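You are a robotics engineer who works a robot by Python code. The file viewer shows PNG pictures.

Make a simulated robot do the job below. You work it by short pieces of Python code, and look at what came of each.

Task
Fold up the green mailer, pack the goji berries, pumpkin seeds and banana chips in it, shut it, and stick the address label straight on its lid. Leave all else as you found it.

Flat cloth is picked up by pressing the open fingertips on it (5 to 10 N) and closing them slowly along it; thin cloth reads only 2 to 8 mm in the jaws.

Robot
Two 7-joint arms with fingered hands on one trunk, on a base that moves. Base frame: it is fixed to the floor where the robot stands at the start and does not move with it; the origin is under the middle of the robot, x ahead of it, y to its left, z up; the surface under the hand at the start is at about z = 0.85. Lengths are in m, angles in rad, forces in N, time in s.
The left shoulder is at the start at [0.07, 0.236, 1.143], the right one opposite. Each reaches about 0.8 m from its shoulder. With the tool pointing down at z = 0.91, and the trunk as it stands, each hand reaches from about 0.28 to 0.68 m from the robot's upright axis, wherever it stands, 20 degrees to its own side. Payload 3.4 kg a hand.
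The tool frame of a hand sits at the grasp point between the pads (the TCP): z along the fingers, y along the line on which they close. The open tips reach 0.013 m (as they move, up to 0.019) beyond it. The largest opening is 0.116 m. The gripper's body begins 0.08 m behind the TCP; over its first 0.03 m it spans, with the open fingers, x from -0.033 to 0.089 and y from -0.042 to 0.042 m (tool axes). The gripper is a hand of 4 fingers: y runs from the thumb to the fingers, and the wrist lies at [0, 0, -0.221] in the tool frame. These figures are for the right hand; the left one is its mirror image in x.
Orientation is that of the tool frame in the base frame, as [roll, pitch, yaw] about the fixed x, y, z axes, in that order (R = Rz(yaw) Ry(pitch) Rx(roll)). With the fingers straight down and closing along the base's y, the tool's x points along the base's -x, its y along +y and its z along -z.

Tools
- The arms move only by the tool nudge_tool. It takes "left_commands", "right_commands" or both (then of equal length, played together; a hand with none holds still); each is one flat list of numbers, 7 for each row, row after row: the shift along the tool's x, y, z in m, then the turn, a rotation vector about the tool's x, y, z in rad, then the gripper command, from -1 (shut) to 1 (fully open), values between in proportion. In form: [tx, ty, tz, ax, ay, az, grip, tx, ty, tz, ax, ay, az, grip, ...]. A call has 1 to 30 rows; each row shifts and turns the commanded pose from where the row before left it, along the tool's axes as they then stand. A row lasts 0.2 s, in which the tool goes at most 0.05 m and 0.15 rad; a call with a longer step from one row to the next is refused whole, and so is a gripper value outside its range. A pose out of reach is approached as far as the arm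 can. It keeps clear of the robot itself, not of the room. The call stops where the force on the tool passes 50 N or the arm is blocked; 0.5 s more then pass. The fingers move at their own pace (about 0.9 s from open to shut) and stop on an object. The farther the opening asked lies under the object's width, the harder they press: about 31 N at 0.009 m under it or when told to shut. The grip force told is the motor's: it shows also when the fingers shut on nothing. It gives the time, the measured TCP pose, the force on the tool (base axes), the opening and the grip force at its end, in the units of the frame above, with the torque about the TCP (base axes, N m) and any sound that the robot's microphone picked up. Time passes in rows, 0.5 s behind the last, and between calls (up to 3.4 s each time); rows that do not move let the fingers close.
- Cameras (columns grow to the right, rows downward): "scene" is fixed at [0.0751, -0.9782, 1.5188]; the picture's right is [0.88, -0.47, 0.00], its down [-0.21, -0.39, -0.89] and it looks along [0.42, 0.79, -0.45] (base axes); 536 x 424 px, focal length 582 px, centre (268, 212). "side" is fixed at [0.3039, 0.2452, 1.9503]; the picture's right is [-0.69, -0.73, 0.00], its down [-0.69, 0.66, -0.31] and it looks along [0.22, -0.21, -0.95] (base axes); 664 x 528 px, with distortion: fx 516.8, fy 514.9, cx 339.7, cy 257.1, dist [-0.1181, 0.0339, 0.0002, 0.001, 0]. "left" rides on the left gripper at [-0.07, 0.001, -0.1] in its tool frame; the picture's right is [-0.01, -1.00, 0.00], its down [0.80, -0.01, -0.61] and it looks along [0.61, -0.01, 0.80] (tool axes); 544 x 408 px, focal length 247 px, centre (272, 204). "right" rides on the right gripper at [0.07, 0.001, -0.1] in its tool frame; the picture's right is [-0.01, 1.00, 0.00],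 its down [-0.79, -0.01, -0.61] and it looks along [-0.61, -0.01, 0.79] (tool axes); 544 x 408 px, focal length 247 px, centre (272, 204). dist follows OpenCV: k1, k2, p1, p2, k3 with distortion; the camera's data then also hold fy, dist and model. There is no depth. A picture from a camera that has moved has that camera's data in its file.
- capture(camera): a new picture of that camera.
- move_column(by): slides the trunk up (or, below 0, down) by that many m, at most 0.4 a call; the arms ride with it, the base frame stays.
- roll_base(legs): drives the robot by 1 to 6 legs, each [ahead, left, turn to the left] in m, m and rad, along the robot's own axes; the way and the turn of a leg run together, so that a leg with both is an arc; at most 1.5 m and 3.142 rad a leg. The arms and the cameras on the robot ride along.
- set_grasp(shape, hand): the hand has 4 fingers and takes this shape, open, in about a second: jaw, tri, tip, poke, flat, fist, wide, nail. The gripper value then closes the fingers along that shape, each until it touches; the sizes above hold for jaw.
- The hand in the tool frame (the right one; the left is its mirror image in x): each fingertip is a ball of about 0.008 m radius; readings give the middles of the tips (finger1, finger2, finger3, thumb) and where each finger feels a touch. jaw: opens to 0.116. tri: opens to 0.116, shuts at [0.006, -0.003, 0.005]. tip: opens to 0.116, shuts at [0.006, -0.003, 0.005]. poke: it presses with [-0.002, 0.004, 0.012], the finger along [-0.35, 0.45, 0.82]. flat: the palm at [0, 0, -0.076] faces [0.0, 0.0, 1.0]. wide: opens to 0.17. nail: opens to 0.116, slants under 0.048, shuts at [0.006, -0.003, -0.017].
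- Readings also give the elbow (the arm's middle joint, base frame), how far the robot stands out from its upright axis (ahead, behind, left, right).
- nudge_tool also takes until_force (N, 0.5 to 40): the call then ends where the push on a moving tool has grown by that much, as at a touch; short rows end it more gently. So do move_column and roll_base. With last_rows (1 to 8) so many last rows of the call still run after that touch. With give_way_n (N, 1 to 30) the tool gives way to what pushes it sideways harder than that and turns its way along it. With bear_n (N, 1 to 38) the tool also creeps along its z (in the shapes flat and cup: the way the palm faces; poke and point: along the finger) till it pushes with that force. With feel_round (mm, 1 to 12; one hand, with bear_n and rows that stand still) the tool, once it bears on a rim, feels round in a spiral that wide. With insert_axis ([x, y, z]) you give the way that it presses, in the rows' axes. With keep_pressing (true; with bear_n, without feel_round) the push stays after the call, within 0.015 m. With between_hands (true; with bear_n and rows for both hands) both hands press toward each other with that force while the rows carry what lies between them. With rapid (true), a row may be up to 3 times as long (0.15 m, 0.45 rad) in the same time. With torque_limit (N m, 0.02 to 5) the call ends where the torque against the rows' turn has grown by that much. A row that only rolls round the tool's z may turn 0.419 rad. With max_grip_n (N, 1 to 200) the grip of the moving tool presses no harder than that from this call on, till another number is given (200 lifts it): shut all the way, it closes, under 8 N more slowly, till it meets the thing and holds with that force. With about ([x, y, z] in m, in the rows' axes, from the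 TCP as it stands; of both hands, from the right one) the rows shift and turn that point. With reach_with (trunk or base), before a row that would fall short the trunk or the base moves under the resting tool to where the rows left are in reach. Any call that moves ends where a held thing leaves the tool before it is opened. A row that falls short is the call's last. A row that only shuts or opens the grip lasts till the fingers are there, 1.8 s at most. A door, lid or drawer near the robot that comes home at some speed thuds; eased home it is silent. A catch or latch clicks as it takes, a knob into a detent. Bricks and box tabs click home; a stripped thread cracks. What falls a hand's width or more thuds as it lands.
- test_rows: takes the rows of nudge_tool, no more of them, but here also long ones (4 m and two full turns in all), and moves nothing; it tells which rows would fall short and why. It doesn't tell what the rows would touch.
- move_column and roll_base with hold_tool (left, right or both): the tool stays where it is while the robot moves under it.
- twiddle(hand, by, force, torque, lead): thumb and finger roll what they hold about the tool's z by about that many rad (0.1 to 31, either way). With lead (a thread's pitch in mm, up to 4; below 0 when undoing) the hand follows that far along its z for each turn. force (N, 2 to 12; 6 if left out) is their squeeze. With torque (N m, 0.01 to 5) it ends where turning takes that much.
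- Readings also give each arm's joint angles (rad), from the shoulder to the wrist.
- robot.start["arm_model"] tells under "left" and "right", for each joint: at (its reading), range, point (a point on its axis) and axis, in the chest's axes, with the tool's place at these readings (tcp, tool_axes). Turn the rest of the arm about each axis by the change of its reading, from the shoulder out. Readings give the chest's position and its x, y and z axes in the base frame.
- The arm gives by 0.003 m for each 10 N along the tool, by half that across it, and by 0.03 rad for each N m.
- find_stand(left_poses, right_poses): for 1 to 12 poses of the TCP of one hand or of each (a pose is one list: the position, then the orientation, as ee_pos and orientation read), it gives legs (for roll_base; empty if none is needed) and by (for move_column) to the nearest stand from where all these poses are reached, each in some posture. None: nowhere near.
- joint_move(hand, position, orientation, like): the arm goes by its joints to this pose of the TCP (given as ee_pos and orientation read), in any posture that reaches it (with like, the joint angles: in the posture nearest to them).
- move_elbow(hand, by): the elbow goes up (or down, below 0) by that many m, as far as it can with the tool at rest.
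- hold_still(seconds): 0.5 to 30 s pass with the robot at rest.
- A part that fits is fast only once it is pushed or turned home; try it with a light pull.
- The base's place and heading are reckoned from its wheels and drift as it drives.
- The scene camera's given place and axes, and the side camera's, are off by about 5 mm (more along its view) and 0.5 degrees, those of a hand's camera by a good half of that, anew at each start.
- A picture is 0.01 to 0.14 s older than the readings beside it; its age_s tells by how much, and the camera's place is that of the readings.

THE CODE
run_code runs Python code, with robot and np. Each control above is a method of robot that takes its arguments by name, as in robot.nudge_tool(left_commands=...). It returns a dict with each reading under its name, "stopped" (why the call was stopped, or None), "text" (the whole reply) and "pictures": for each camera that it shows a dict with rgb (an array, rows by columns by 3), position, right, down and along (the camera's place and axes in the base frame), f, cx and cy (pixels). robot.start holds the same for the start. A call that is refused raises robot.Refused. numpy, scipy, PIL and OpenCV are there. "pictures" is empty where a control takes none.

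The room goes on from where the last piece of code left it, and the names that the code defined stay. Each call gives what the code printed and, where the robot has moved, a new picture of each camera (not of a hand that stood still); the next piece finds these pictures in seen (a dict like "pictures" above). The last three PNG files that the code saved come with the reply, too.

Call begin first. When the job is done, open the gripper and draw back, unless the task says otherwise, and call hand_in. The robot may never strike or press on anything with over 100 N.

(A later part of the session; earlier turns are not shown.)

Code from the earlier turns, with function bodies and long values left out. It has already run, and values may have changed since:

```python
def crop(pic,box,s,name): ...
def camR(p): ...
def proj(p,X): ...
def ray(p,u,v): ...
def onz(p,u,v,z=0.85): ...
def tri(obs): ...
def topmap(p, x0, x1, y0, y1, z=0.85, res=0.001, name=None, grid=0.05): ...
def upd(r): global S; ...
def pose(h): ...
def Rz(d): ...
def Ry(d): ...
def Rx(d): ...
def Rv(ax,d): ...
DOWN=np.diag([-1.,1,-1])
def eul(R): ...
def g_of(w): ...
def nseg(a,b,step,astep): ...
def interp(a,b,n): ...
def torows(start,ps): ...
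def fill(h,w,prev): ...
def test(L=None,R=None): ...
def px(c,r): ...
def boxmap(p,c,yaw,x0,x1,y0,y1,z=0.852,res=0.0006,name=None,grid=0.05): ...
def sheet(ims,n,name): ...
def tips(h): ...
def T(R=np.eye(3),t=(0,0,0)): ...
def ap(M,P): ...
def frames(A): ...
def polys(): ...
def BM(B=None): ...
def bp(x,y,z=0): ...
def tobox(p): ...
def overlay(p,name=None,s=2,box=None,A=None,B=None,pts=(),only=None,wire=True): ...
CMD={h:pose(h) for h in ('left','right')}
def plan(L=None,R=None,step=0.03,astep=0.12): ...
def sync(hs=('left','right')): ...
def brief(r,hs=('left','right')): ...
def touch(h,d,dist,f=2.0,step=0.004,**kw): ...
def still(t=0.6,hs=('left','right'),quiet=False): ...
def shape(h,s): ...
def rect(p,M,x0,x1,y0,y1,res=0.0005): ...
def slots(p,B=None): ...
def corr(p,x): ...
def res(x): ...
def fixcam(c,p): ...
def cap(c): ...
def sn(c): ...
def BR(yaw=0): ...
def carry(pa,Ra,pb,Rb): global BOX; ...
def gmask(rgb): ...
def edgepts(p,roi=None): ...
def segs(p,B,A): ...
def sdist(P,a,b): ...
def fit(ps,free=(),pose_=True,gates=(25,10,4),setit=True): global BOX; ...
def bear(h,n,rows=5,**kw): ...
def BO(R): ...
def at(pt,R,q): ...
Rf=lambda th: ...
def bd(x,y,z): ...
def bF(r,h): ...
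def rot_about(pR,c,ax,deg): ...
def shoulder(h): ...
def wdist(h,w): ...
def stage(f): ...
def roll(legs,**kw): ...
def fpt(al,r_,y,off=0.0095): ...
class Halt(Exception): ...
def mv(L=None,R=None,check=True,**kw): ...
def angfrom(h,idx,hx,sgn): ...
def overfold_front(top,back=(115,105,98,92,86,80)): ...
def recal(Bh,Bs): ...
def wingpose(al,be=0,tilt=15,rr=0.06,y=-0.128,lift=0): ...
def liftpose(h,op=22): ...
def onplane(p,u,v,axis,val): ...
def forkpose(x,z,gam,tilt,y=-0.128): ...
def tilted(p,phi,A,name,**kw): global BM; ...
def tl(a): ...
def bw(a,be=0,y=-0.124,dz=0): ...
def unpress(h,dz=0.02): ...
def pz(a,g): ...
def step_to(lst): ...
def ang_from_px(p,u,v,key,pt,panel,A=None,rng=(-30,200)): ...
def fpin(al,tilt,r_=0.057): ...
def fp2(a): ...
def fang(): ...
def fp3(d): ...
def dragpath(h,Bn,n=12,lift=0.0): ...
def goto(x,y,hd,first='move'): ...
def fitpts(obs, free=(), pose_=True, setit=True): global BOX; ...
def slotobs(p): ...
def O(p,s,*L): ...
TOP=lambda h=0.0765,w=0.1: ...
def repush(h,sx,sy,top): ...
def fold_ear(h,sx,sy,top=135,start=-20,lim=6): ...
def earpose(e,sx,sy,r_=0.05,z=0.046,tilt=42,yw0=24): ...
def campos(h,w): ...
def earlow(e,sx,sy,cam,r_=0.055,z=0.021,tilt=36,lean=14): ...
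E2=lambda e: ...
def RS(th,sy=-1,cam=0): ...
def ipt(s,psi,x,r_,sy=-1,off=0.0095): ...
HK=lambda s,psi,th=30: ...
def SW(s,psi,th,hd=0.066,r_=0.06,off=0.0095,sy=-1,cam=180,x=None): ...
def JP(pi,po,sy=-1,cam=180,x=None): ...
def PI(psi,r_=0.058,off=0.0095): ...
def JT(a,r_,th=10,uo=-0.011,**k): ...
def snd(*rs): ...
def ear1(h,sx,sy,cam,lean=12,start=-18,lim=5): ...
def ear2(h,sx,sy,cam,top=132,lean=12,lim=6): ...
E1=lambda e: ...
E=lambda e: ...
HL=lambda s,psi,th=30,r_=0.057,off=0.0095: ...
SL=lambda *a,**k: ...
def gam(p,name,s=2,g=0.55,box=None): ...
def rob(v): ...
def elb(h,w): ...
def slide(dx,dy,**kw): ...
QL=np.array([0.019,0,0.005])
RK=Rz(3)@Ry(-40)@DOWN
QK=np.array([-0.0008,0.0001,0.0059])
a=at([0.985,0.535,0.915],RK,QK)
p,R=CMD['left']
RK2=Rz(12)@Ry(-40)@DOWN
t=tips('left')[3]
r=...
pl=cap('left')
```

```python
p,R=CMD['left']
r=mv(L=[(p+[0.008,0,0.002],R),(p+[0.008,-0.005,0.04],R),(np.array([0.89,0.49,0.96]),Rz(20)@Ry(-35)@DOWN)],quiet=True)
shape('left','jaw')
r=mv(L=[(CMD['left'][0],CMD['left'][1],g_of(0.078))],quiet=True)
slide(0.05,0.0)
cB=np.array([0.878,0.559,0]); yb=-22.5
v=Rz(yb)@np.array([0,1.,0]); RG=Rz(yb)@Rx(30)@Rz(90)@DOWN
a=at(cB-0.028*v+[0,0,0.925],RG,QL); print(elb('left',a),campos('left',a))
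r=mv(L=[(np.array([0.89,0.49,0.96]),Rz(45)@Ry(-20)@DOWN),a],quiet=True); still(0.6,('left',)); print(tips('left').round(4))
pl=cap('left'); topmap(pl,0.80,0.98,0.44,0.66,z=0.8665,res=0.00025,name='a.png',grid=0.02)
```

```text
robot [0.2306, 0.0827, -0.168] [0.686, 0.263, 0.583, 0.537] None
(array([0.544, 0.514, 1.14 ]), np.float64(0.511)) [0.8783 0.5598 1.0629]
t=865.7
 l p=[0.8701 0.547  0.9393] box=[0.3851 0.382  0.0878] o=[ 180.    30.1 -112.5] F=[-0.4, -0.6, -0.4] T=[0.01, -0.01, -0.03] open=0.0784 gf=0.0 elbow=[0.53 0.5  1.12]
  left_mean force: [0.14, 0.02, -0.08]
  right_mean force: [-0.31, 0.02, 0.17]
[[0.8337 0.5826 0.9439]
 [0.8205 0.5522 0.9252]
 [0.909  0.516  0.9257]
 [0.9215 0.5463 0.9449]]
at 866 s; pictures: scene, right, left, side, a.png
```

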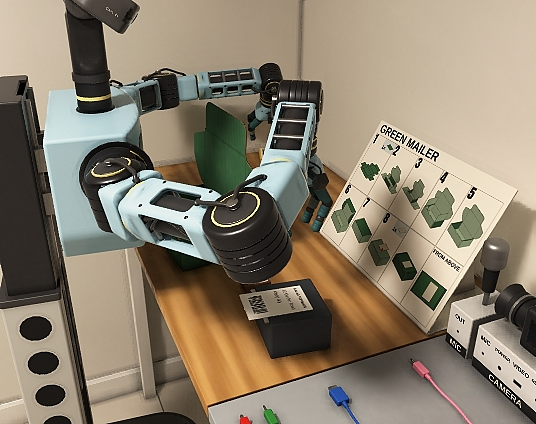

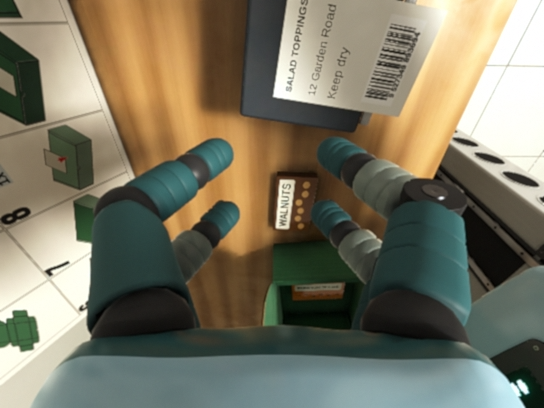

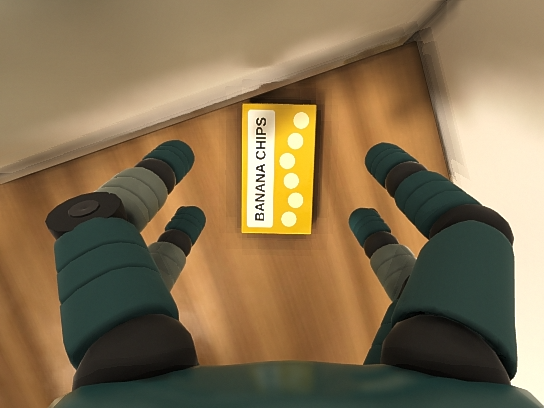

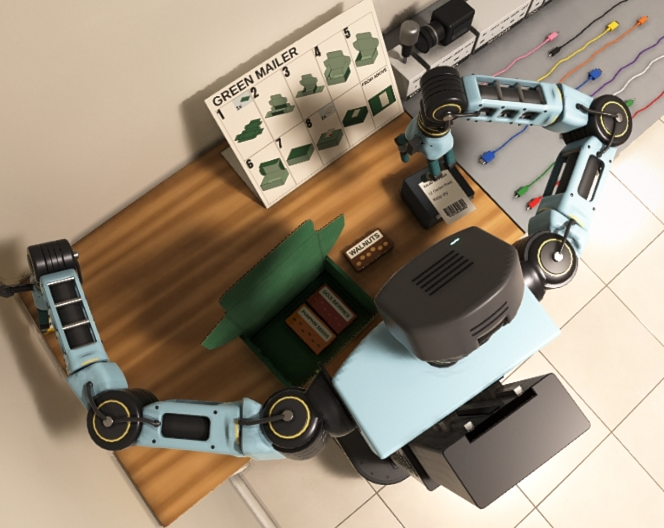

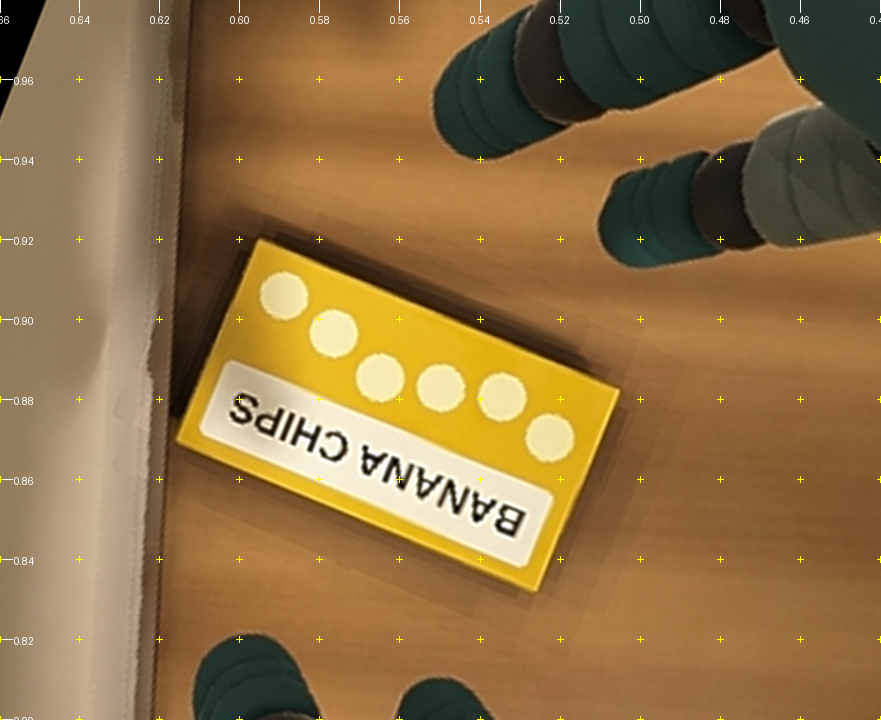

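```python
cB=np.array([0.876,0.5605,0])
a=at(cB-0.024*v+[0,0,0.8608],RG,QL)
r=mv(L=[(a[0]+[0,0,0.025],RG)],quiet=True,step=0.01)
r=mv(L=[a],quiet=True,step=0.005,until_force=3); print(r['stopped']); r=still(0.5,quiet=True); print(tips('left').round(4))
r=mv(L=[(CMD['left'][0],RG,-1)],quiet=True,max_grip_n=9); r=still(0.8,('left',))
g0=cB-0.024*v+[0,0,0.8612]
W=[at(g0-0.03*v,RG,QL),at(g0-0.065*v,Rz(8)@RG,QL),at(g0-0.095*v,Rz(17.5)@RG,QL)]
print([elb('left',w) for w in W])
r=mv(L=W,quiet=True,step=0.008,astep=0.04); r=still(0.5,('left',))
r=mv(L=[(CMD['left'][0],CMD['left'][1],g_of(0.075))],quiet=True); still(0.5,quiet=True)
r=mv(L=[(CMD['left'][0]+[0,0,0.06],CMD['left'][1])],quiet=True,step=0.012); still(0.5,quiet=True)
pl=cap('left'); topmap(pl,0.76,0.94,0.36,0.58,z=0.8665,res=0.00025,name='a.png',grid=0.02)
```

```text
None
[[0.834  0.5874 0.8803]
 [0.8208 0.557  0.8616]
 [0.9093 0.5208 0.8621]
 [0.9218 0.5511 0.8813]]
t=874.9
 l p=[0.8704 0.5519 0.8757] box=[0.3854 0.3869 0.0242] o=[ 180.    30.1 -112.5] F=[0.8, 0.6, -0.3] T=[0.01, 0.02, -0.01] open=0.0123 gf=9.2 elbow=[0.53 0.5  1.1 ]
  left_mean force: [-0.23, 0.06, -0.38]
  left_touch: [None, [0.0192, 0.0279, 0.0053], [0.0179, -0.0274, 0.0045], None]
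  right_mean force: [-0.11, -0.35, -0.01]
[(array([0.541, 0.513, 1.108]), np.float64(0.5)), (array([0.551, 0.504, 1.108]), np.float64(0.492)), (array([0.563, 0.49 , 1.108]), np.float64(0.492))]
t=878.7
 l p=[0.8318 0.466  0.8752] box=[0.3468 0.301  0.0237] o=[-179.9   30.1  -94.8] F=[0.6, 0.6, 2.3] T=[-0.02, -0.01, -0.03] open=0.0123 gf=8.9 elbow=[0.54 0.48 1.09]
  left_mean force: [0.9, 0.76, 2.37]
  left_touch: [None, [0.0189, 0.0279, 0.0036], [0.0184, -0.0283, 0.0048], None]
  right_mean force: [0.38, -0.02, -0.06]
at 882 s; pictures: scene, left, side, a.png
```

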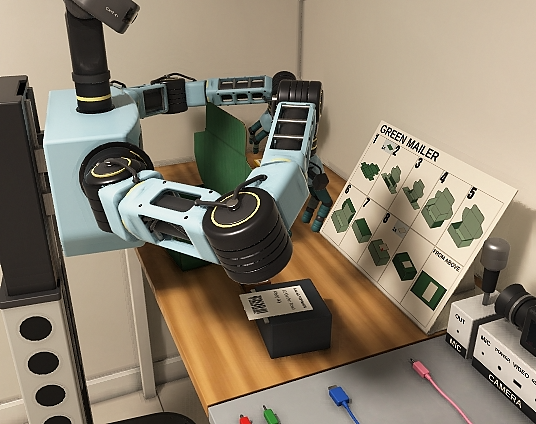

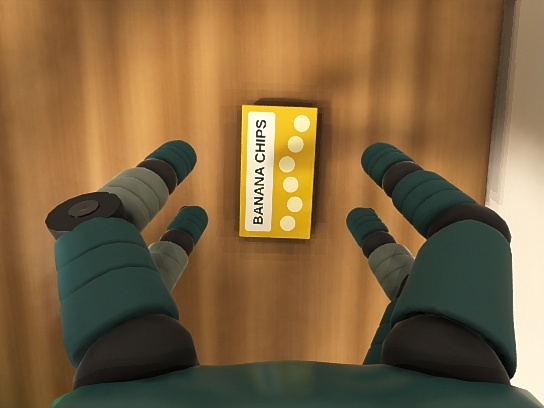

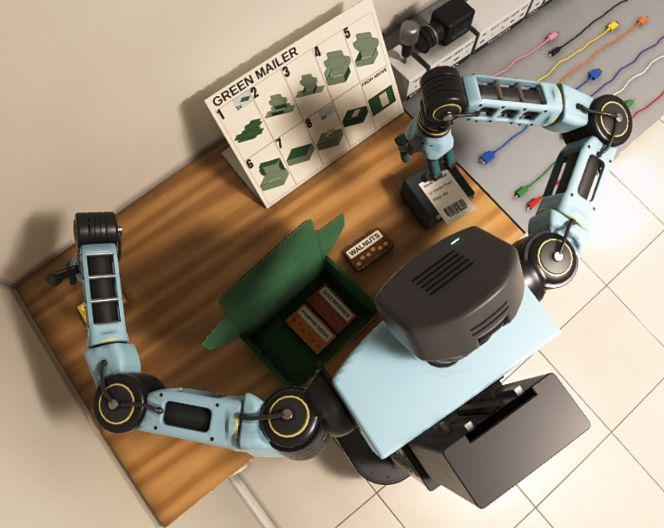

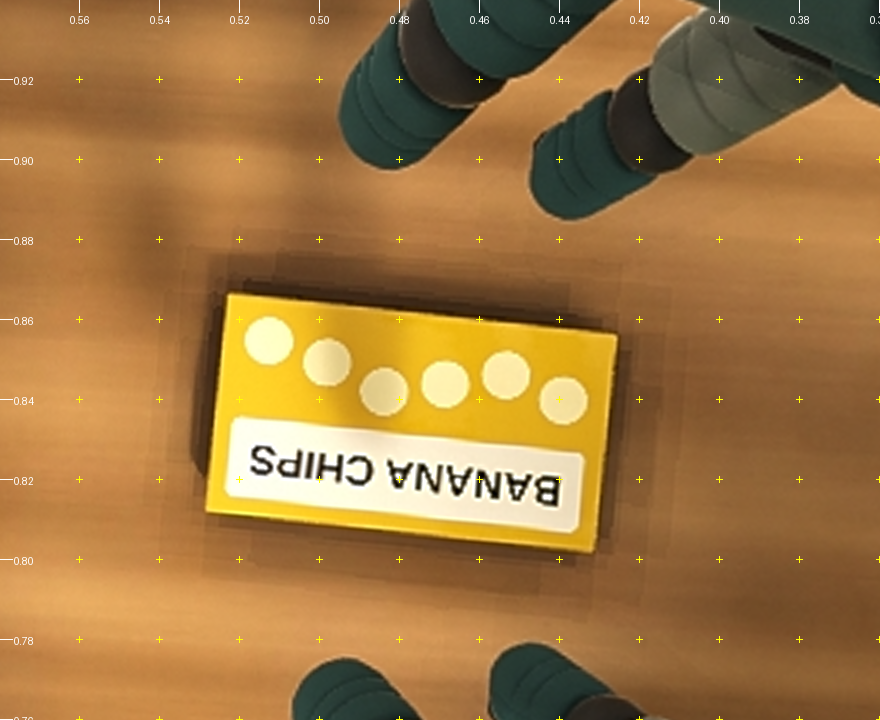

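```python
c=np.array([0.834,0.477,0]); Rb=Rz(-6)@DOWN
W=[(c+[0,-0.005,0.94],Rz(40)@Rx(10)@DOWN,1),(c+[0,0,0.92],Rb,1)]
print([elb('left',w) for w in W])
r=mv(L=W,quiet=True); still(0.5,('left',))
pl=cap('left'); topmap(pl,0.76,0.94,0.36,0.58,z=0.8665,res=0.00025,name='a.png',grid=0.02)
r=mv(L=[(c+[0,0,0.89],Rb)],quiet=True,step=0.01)
r=mv(L=[(c+[0,0,0.8662],Rb)],quiet=True,step=0.005,until_force=4); r2=still(0.5,quiet=True); print(r['stopped'],tips('left').round(4))
if r['stopped']: raise Halt('stop')
r=mv(L=[(CMD['left'][0],Rb,-1)],quiet=True,max_grip_n=13); r2=still(0.8,('left',))
```

```text
[(array([0.567, 0.488, 1.154]), np.float64(0.538)), (array([0.542, 0.516, 1.145]), np.float64(0.525))]
t=886.2
 l p=[0.8353 0.4767 0.9205] box=[0.3503 0.3117 0.069 ] o=[179.7   0.  174.3] F=[0.7, -0.9, -0.1] T=[0.0, -0.03, -0.03] open=0.1157 gf=0.0 elbow=[0.53 0.5  1.12]
  left_mean force: [-0.12, 0.14, -0.05]
  right_mean force: [-0.2, -0.31, 0.36]
None [[0.8594 0.5423 0.863 ]
 [0.8219 0.5448 0.863 ]
 [0.8082 0.4136 0.8619]
 [0.8451 0.4105 0.8618]]
t=891.6
 l p=[0.8337 0.4778 0.8674] box=[0.3487 0.3128 0.0159] o=[179.7   0.  174.3] F=[0.4, 0.5, 0.9] T=[-0.03, 0.02, 0.0] open=0.0964 gf=12.8 elbow=[0.53 0.5  1.1 ]
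  left_mean force: [-0.04, -0.1, 0.42]
  left_touch: [[-0.0187, 0.0495, 0.0027], [0.0189, 0.05, 0.0037], [0.0184, -0.0497, 0.0032], [-0.0189, -0.0484, 0.0023]]
  right_mean force: [-0.19, 0.07, -0.03]
at 892 s; pictures: scene, left, side, a.png
```

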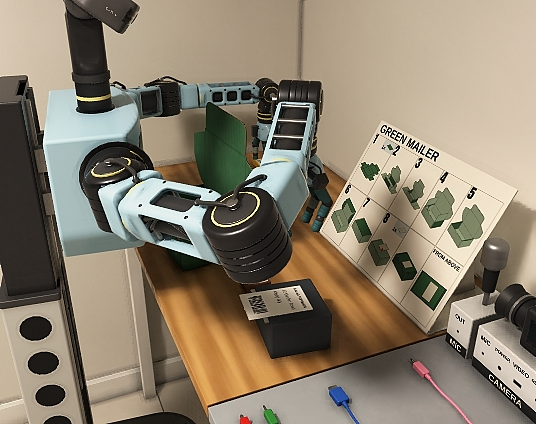

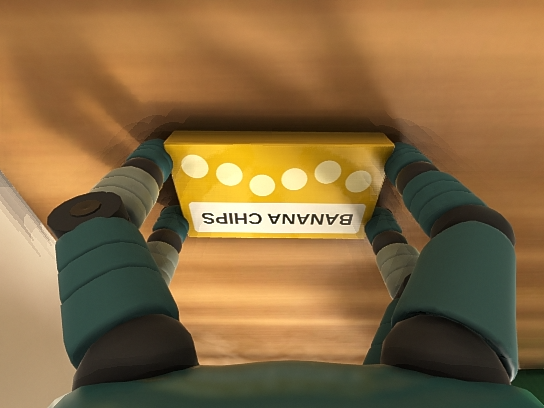

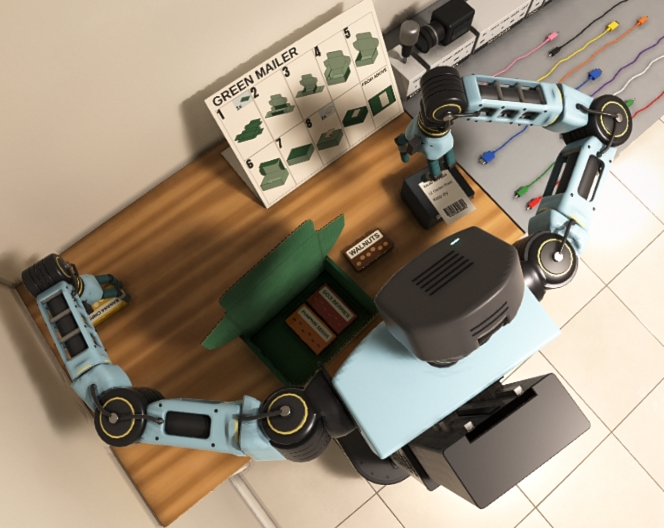

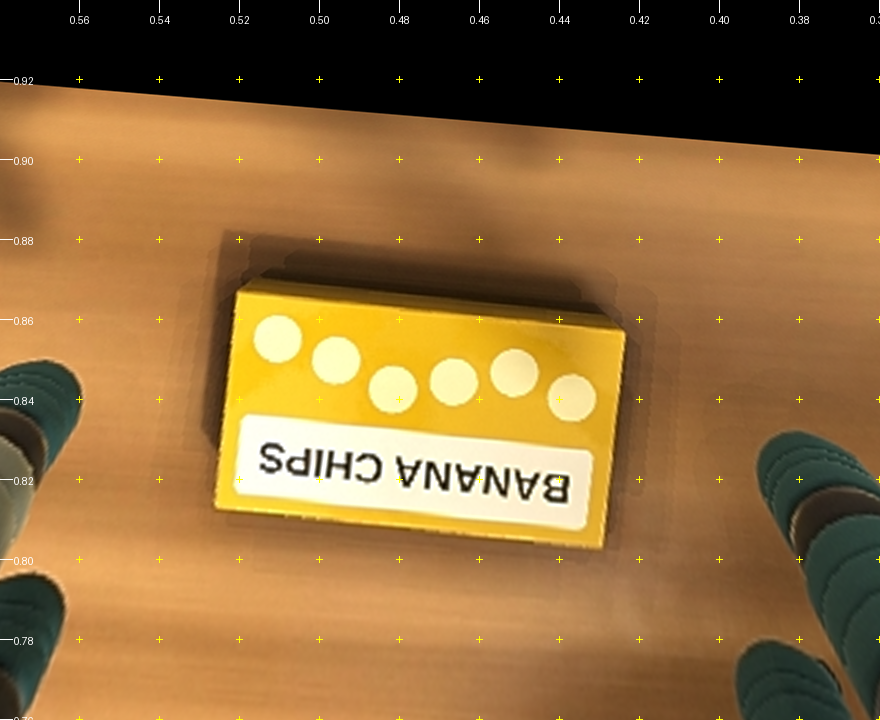

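```python
p,R=CMD['left']
r=mv(L=[(p+[0,0,0.02],R)],quiet=True,step=0.01)
r=mv(L=[(p+[0,0,0.12],R)],quiet=True); still(0.5,('left',))
slide(-0.40,-0.01)
W=[(np.array([0.36,0.36,0.99]),Rz(35)@DOWN),(np.array([0.27,0.20,0.99]),Rz(80)@DOWN)]
print([elb('left',w) for w in W])
r=mv(L=W,quiet=True); still(0.5,('left',))
goto(0.01,0.08,0,first='turn')
still(0.5)
pl=cap('left'); overlay(pl,'c.png',2)
```

```text
t=894.3
 l p=[0.8342 0.4789 0.9853] box=[0.3492 0.3139 0.1338] o=[179.7   0.  174.3] F=[0.4, 0.1, -0.6] T=[-0.01, 0.02, -0.06] open=0.0964 gf=12.6 elbow=[0.54 0.49 1.14]
  left_mean force: [0.08, 0.33, -0.3]
  left_touch: [[-0.0193, 0.0503, 0.003], [0.0191, 0.0496, 0.0036], [0.0195, -0.0491, 0.0043], [-0.0196, -0.0479, 0.0028]]
  right_mean force: [-0.8, -0.09, 0.01]
robot [-0.1728, 0.0687, -0.176] [0.625, 0.263, 0.564, 0.537] None
[(array([0.117, 0.524, 1.18 ]), np.float64(0.429)), (array([0.168, 0.475, 1.18 ]), np.float64(0.347))]
t=902.1
 l p=[0.2672 0.2019 0.9868] box=[-0.2178  0.0369  0.1353] o=[-180.     0.  -100.3] F=[-0.2, 0.4, 0.2] T=[-0.04, 0.02, 0.01] open=0.0955 gf=13.3 elbow=[0.15 0.47 1.12]
  left_mean force: [-0.21, -0.07, -0.37]
  left_touch: [[-0.019, 0.0494, 0.0024], [0.0201, 0.0503, 0.0025], [0.0192, -0.0491, 0.0035], [-0.0184, -0.05, 0.0024]]
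  right_mean force: [0.2, -0.21, -0.02]
robot [0.0194, 0.079, 0.014] [0.476, 0.263, 0.521, 0.538] None
t=906.2
 l p=[0.4253 0.2928 0.9889] box=[-0.0597  0.1278  0.1374] o=[180.   -0.1 -89.8] F=[-0.2, 0.0, -0.5] T=[0.01, 0.0, -0.02] open=0.0948 gf=12.5 elbow=[0.26 0.53 1.13]
 r p=[ 0.3883 -0.1379  1.0472] box=[-0.0967 -0.3029  0.1957] o=[180.    0.2 -82.2] F=[-1.2, -0.1, -0.1] T=[0.01, 0.03, 0.03] open=0.0395 gf=0.0 elbow=[ 0.23 -0.39  1.18]
  left_mean force: [-0.02, -0.08, -0.08]
  left_touch: [[-0.0192, 0.0504, 0.0033], [0.0195, 0.0504, 0.0027], [0.0191, -0.0483, 0.0031], [-0.0189, -0.0494, 0.0024]]
  right_mean force: [0.31, 0.06, -0.1]
at 906 s; pictures: scene, right, left, side, c.png
```

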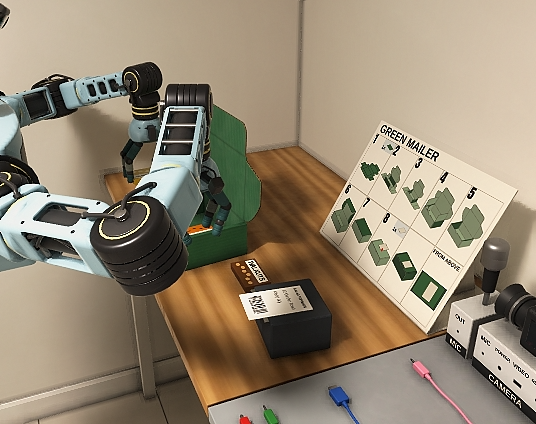

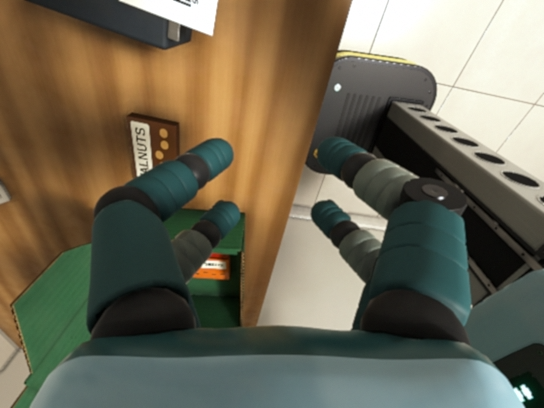

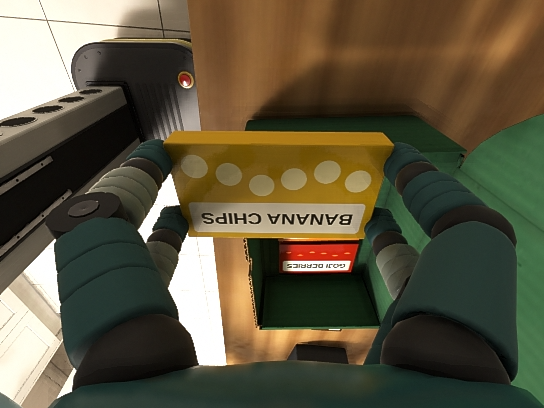

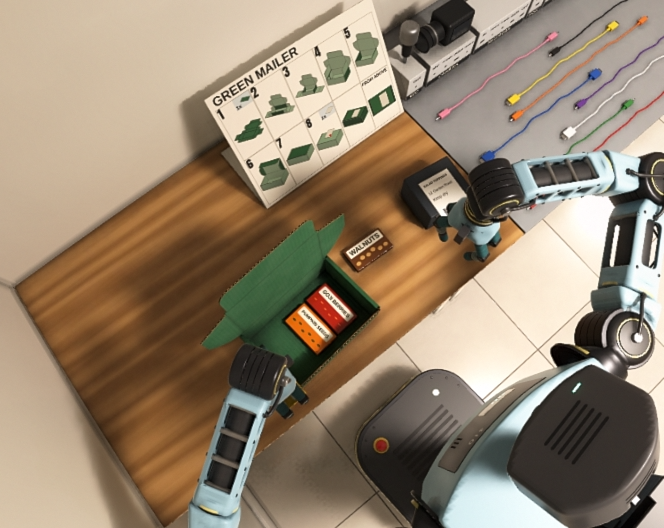

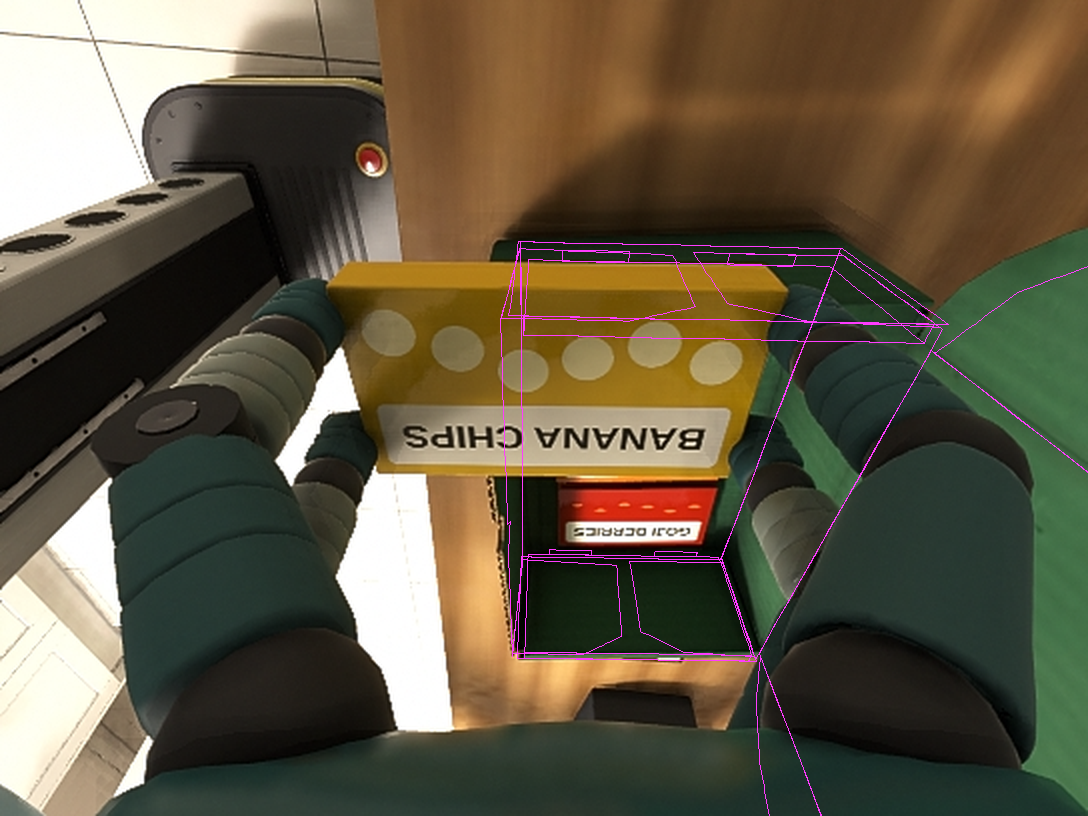

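```python
r=mv(R=[(np.array([0.45,-0.01,1.02]),Rz(90)@DOWN,1)],quiet=True); still(0.6,quiet=True)
pr=cap('right'); gam(pr,'b.png',g=0.7); gam(pl,'c.png',g=0.6)
overlay(pr,'a.png',2)
```

```text
at 908 s; pictures: scene, right, side, b.png, c.png, a.png
```

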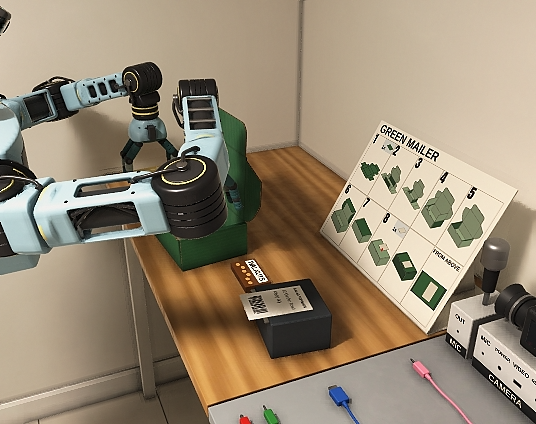

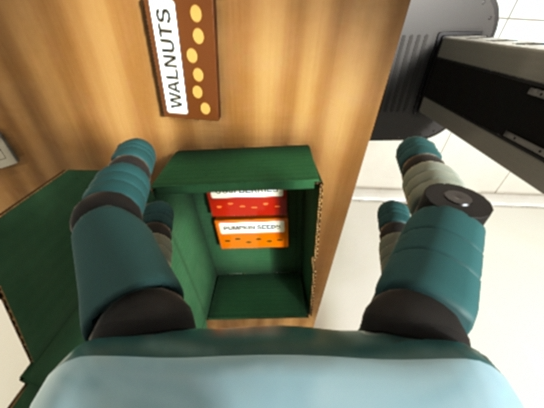

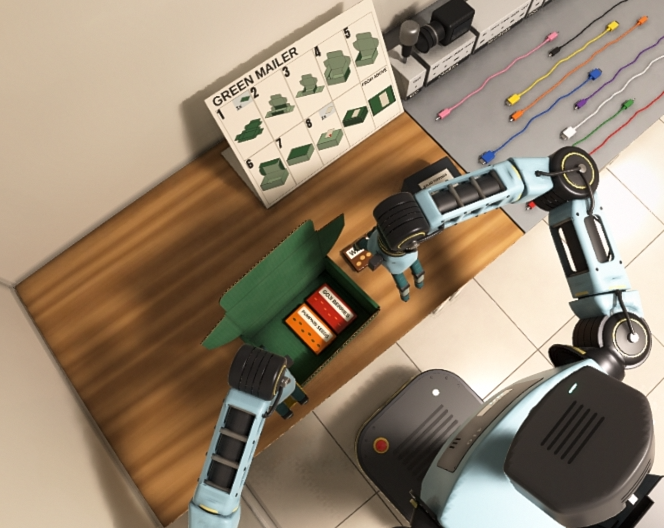

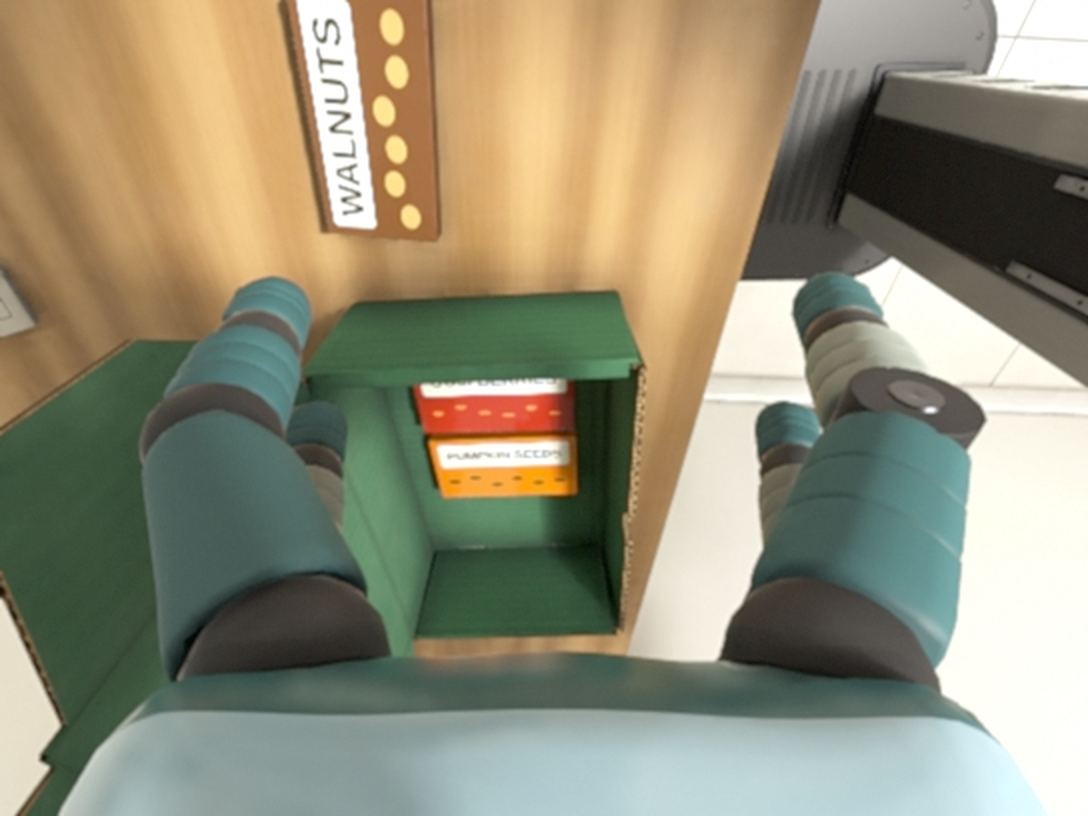

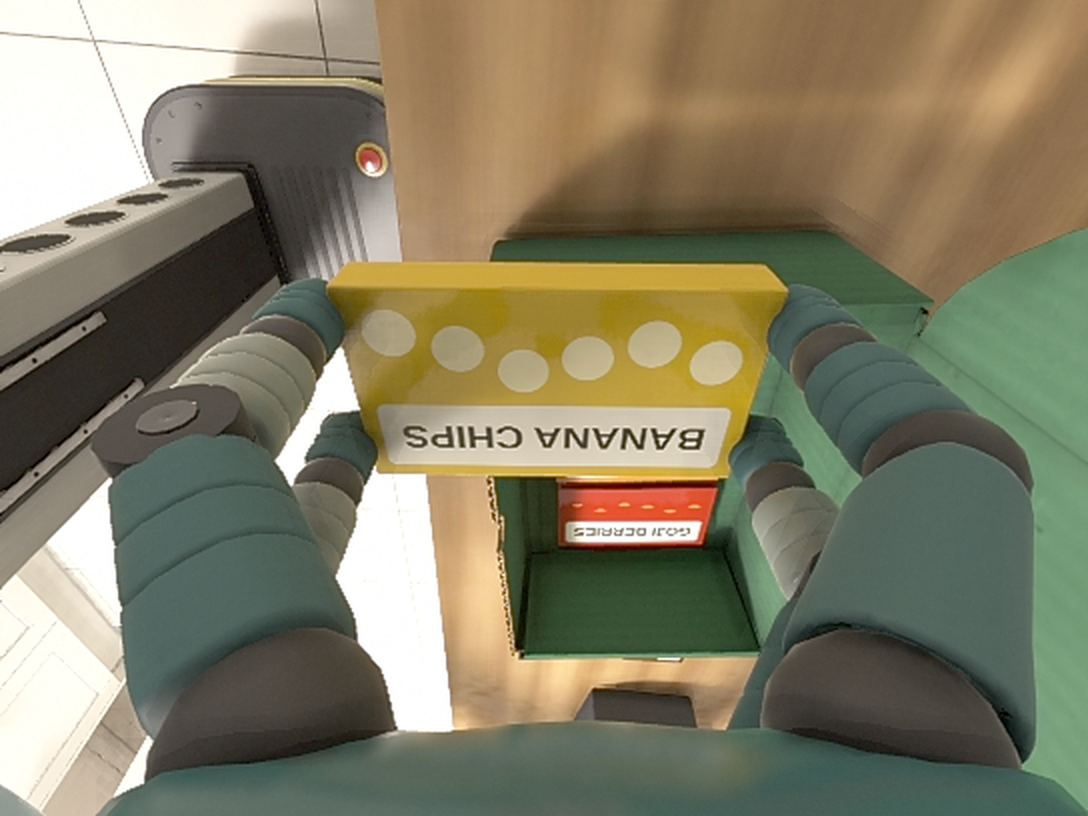

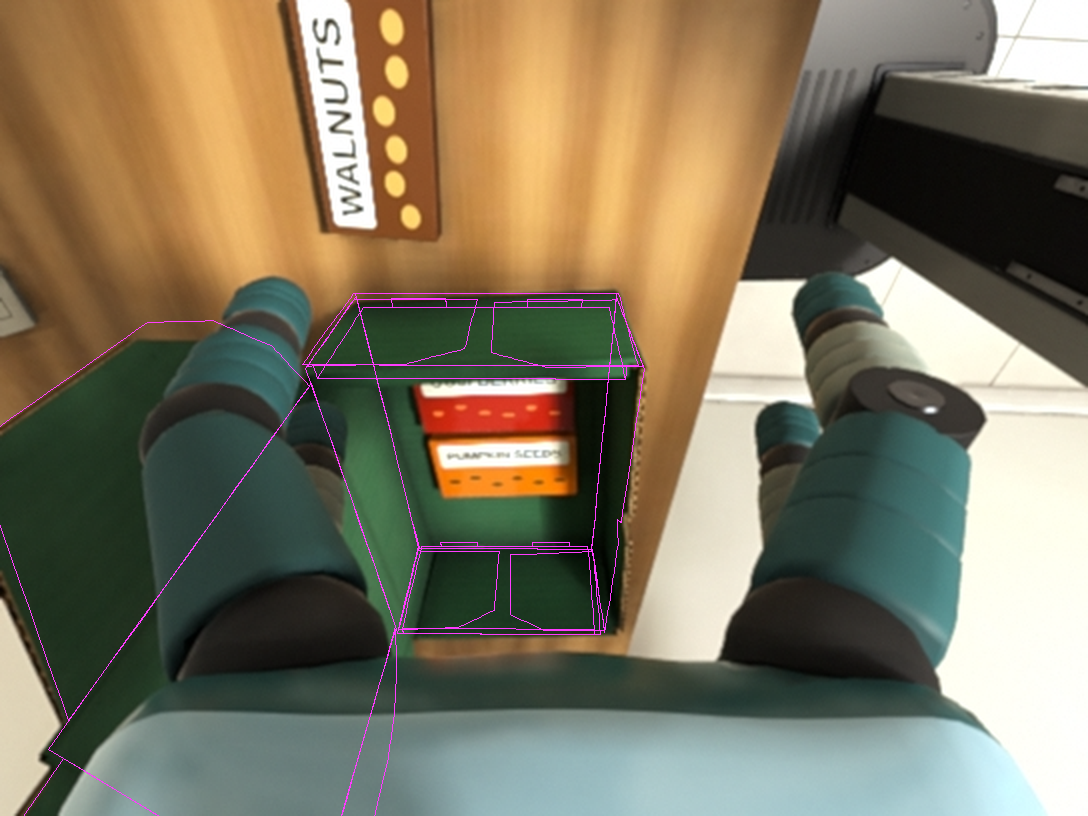

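```python
fitpts(O(pr,2,(355,304,'base',[0.077,-0.122,0]),(617,291,'base',[-0.077,-0.122,0]),(305,375,'base',[0.077,-0.122,0.077]),(640,358,'base',[-0.077,-0.122,0.077]),(434,551,'base',[0.072,0.1115,0.002]),(601,544,'base',[-0.072,0.1115,0.002]),(642,420,'front',TOP()))
 +O(pl,2,(496,242,'base',[-0.077,0.122,0]),(830,230,'base',[0.077,0.122,0]),(935,302,'base',[0.077,0.122,0.077]),(533,554,'base',[-0.072,-0.1115,0.002]),(723,548,'base',[0.072,-0.1115,0.002]),(492,490,'front',TOP())),free=('front',))
print([tobox(onz(pr,u/2,v/2,0.8695)).round(4) for u,v in ((443,497),(577,494))])
RL=BO(Rz(90)@DOWN)
r=mv(R=[(np.array([0.42,-0.08,1.03]),Rz(100)@DOWN)],L=[(bp(-0.012,0.061,0.125),RL)],quiet=True)
r=mv(L=[(bp(-0.001,0.061,0.09),RL),(bp(0,0.061,0.05),RL)],quiet=True,step=0.01); r2=still(0.5,('left',))
pl=cap('left'); overlay(pl,'c.png',2)
```

```text
fitpts [0.4806 0.1683 2.6438] {'front': np.float64(85.8)} res [-0.4 -1.2 -0.2 -0.  -0.9 -0.2 -2.1  2.3 -0.1 -1.1 -1.   0.3  1.   0.7 -1.5 -0.9  0.5 -1.7  0.2 -1.9 -1.1 -0.5  0.6 -0.9]
[array([0.047 , 0.0283, 0.018 ]), array([-0.0525,  0.0292,  0.018 ])]
t=912.5
 l p=[0.4761 0.2311 0.9011] box=[-0.0016  0.063   0.0496] o=[179.9   0.1 -87.3] F=[0.0, -0.3, -0.1] T=[-0.04, 0.04, 0.05] open=0.0949 gf=13.6 elbow=[0.3  0.49 1.1 ]
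  left_mean force: [0.06, 0.15, -0.77]
  left_touch: [[-0.0194, 0.0498, 0.0029], [0.0182, 0.0498, 0.0036], [0.0185, -0.0493, 0.0035], [-0.0194, -0.0493, 0.0031]]
  right_mean force: [-0.09, 0.12, -0.16]
at 912 s; pictures: scene, right, left, side, c.png
```

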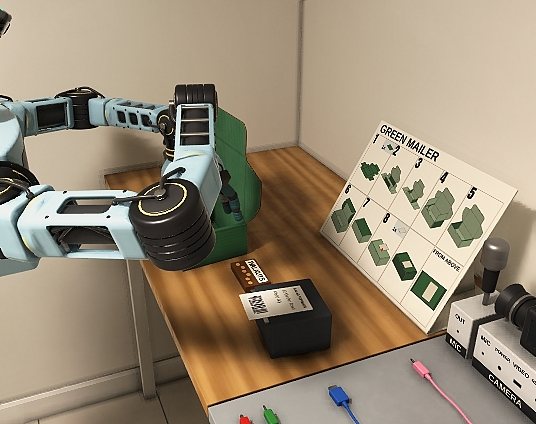

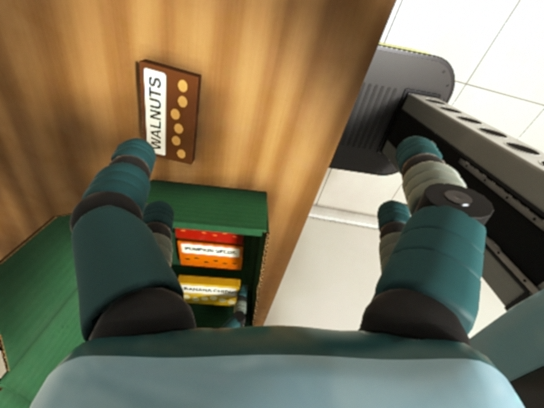

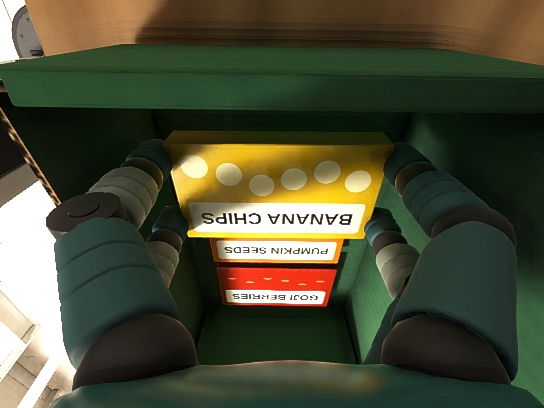

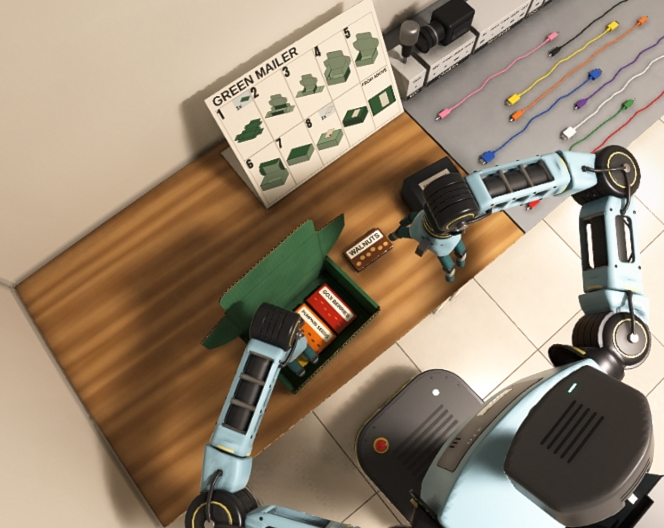

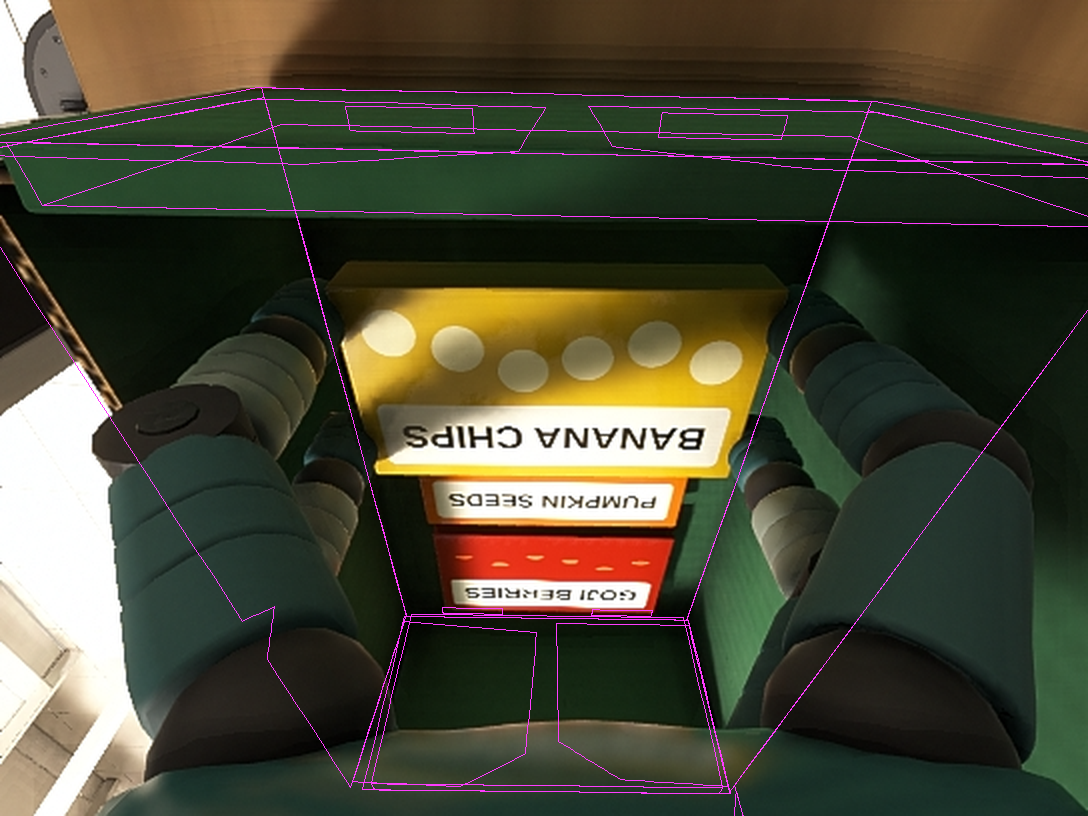

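```python
r=mv(L=[(bp(0.001,0.061,0.045),RL)],quiet=True)
r=touch('left',[0,0,-1],0.033,f=2.5); r2=still(0.5,quiet=True); z=tobox(pose('left')[0]); print(z,r2['left_mean force'])
if z[2]>0.023: raise Halt('high')
r=mv(L=[(CMD['left'][0]+[0,0,0.0005],RL,g_of(0.107))],quiet=True); r2=still(0.6,quiet=True); print(r2['left_opening'],r2.get('left_touch'))
r=mv(L=[(bp(0.001,0.061,0.045),RL)],quiet=True,step=0.01)
r=mv(L=[(bp(-0.002,0.061,0.1),RL),(bp(-0.02,0.06,0.13),RL)],quiet=True,max_grip_n=200); still(0.5,quiet=True)
pl=cap('left'); gam(pl,'c.png',g=0.7); overlay(pl,'b.png',2)
```

```text
t=915.4 STOP:stopped in row 9 (left hand): the force on the tool changed by as much as was asked; the commanded pose now lies on the row's line, as far along as th
 l p=[0.4801 0.2291 0.8692] box=[0.0023 0.0608 0.0177] o=[179.8   0.1 -87.4] F=[-0.4, -0.8, 1.1] T=[0.01, 0.05, 0.01] open=0.0948 gf=13.1 elbow=[0.3  0.48 1.09]
  left_touch: [[-0.0188, 0.0496, 0.0026], [0.0196, 0.0501, 0.0028], [0.0188, -0.0487, 0.0029], [-0.0184, -0.0481, 0.0032]]
[0.002  0.0605 0.0176] [-0.07, 0.25, 0.57]
0.107 None
at 920 s; pictures: scene, left, side, c.png, b.png
```

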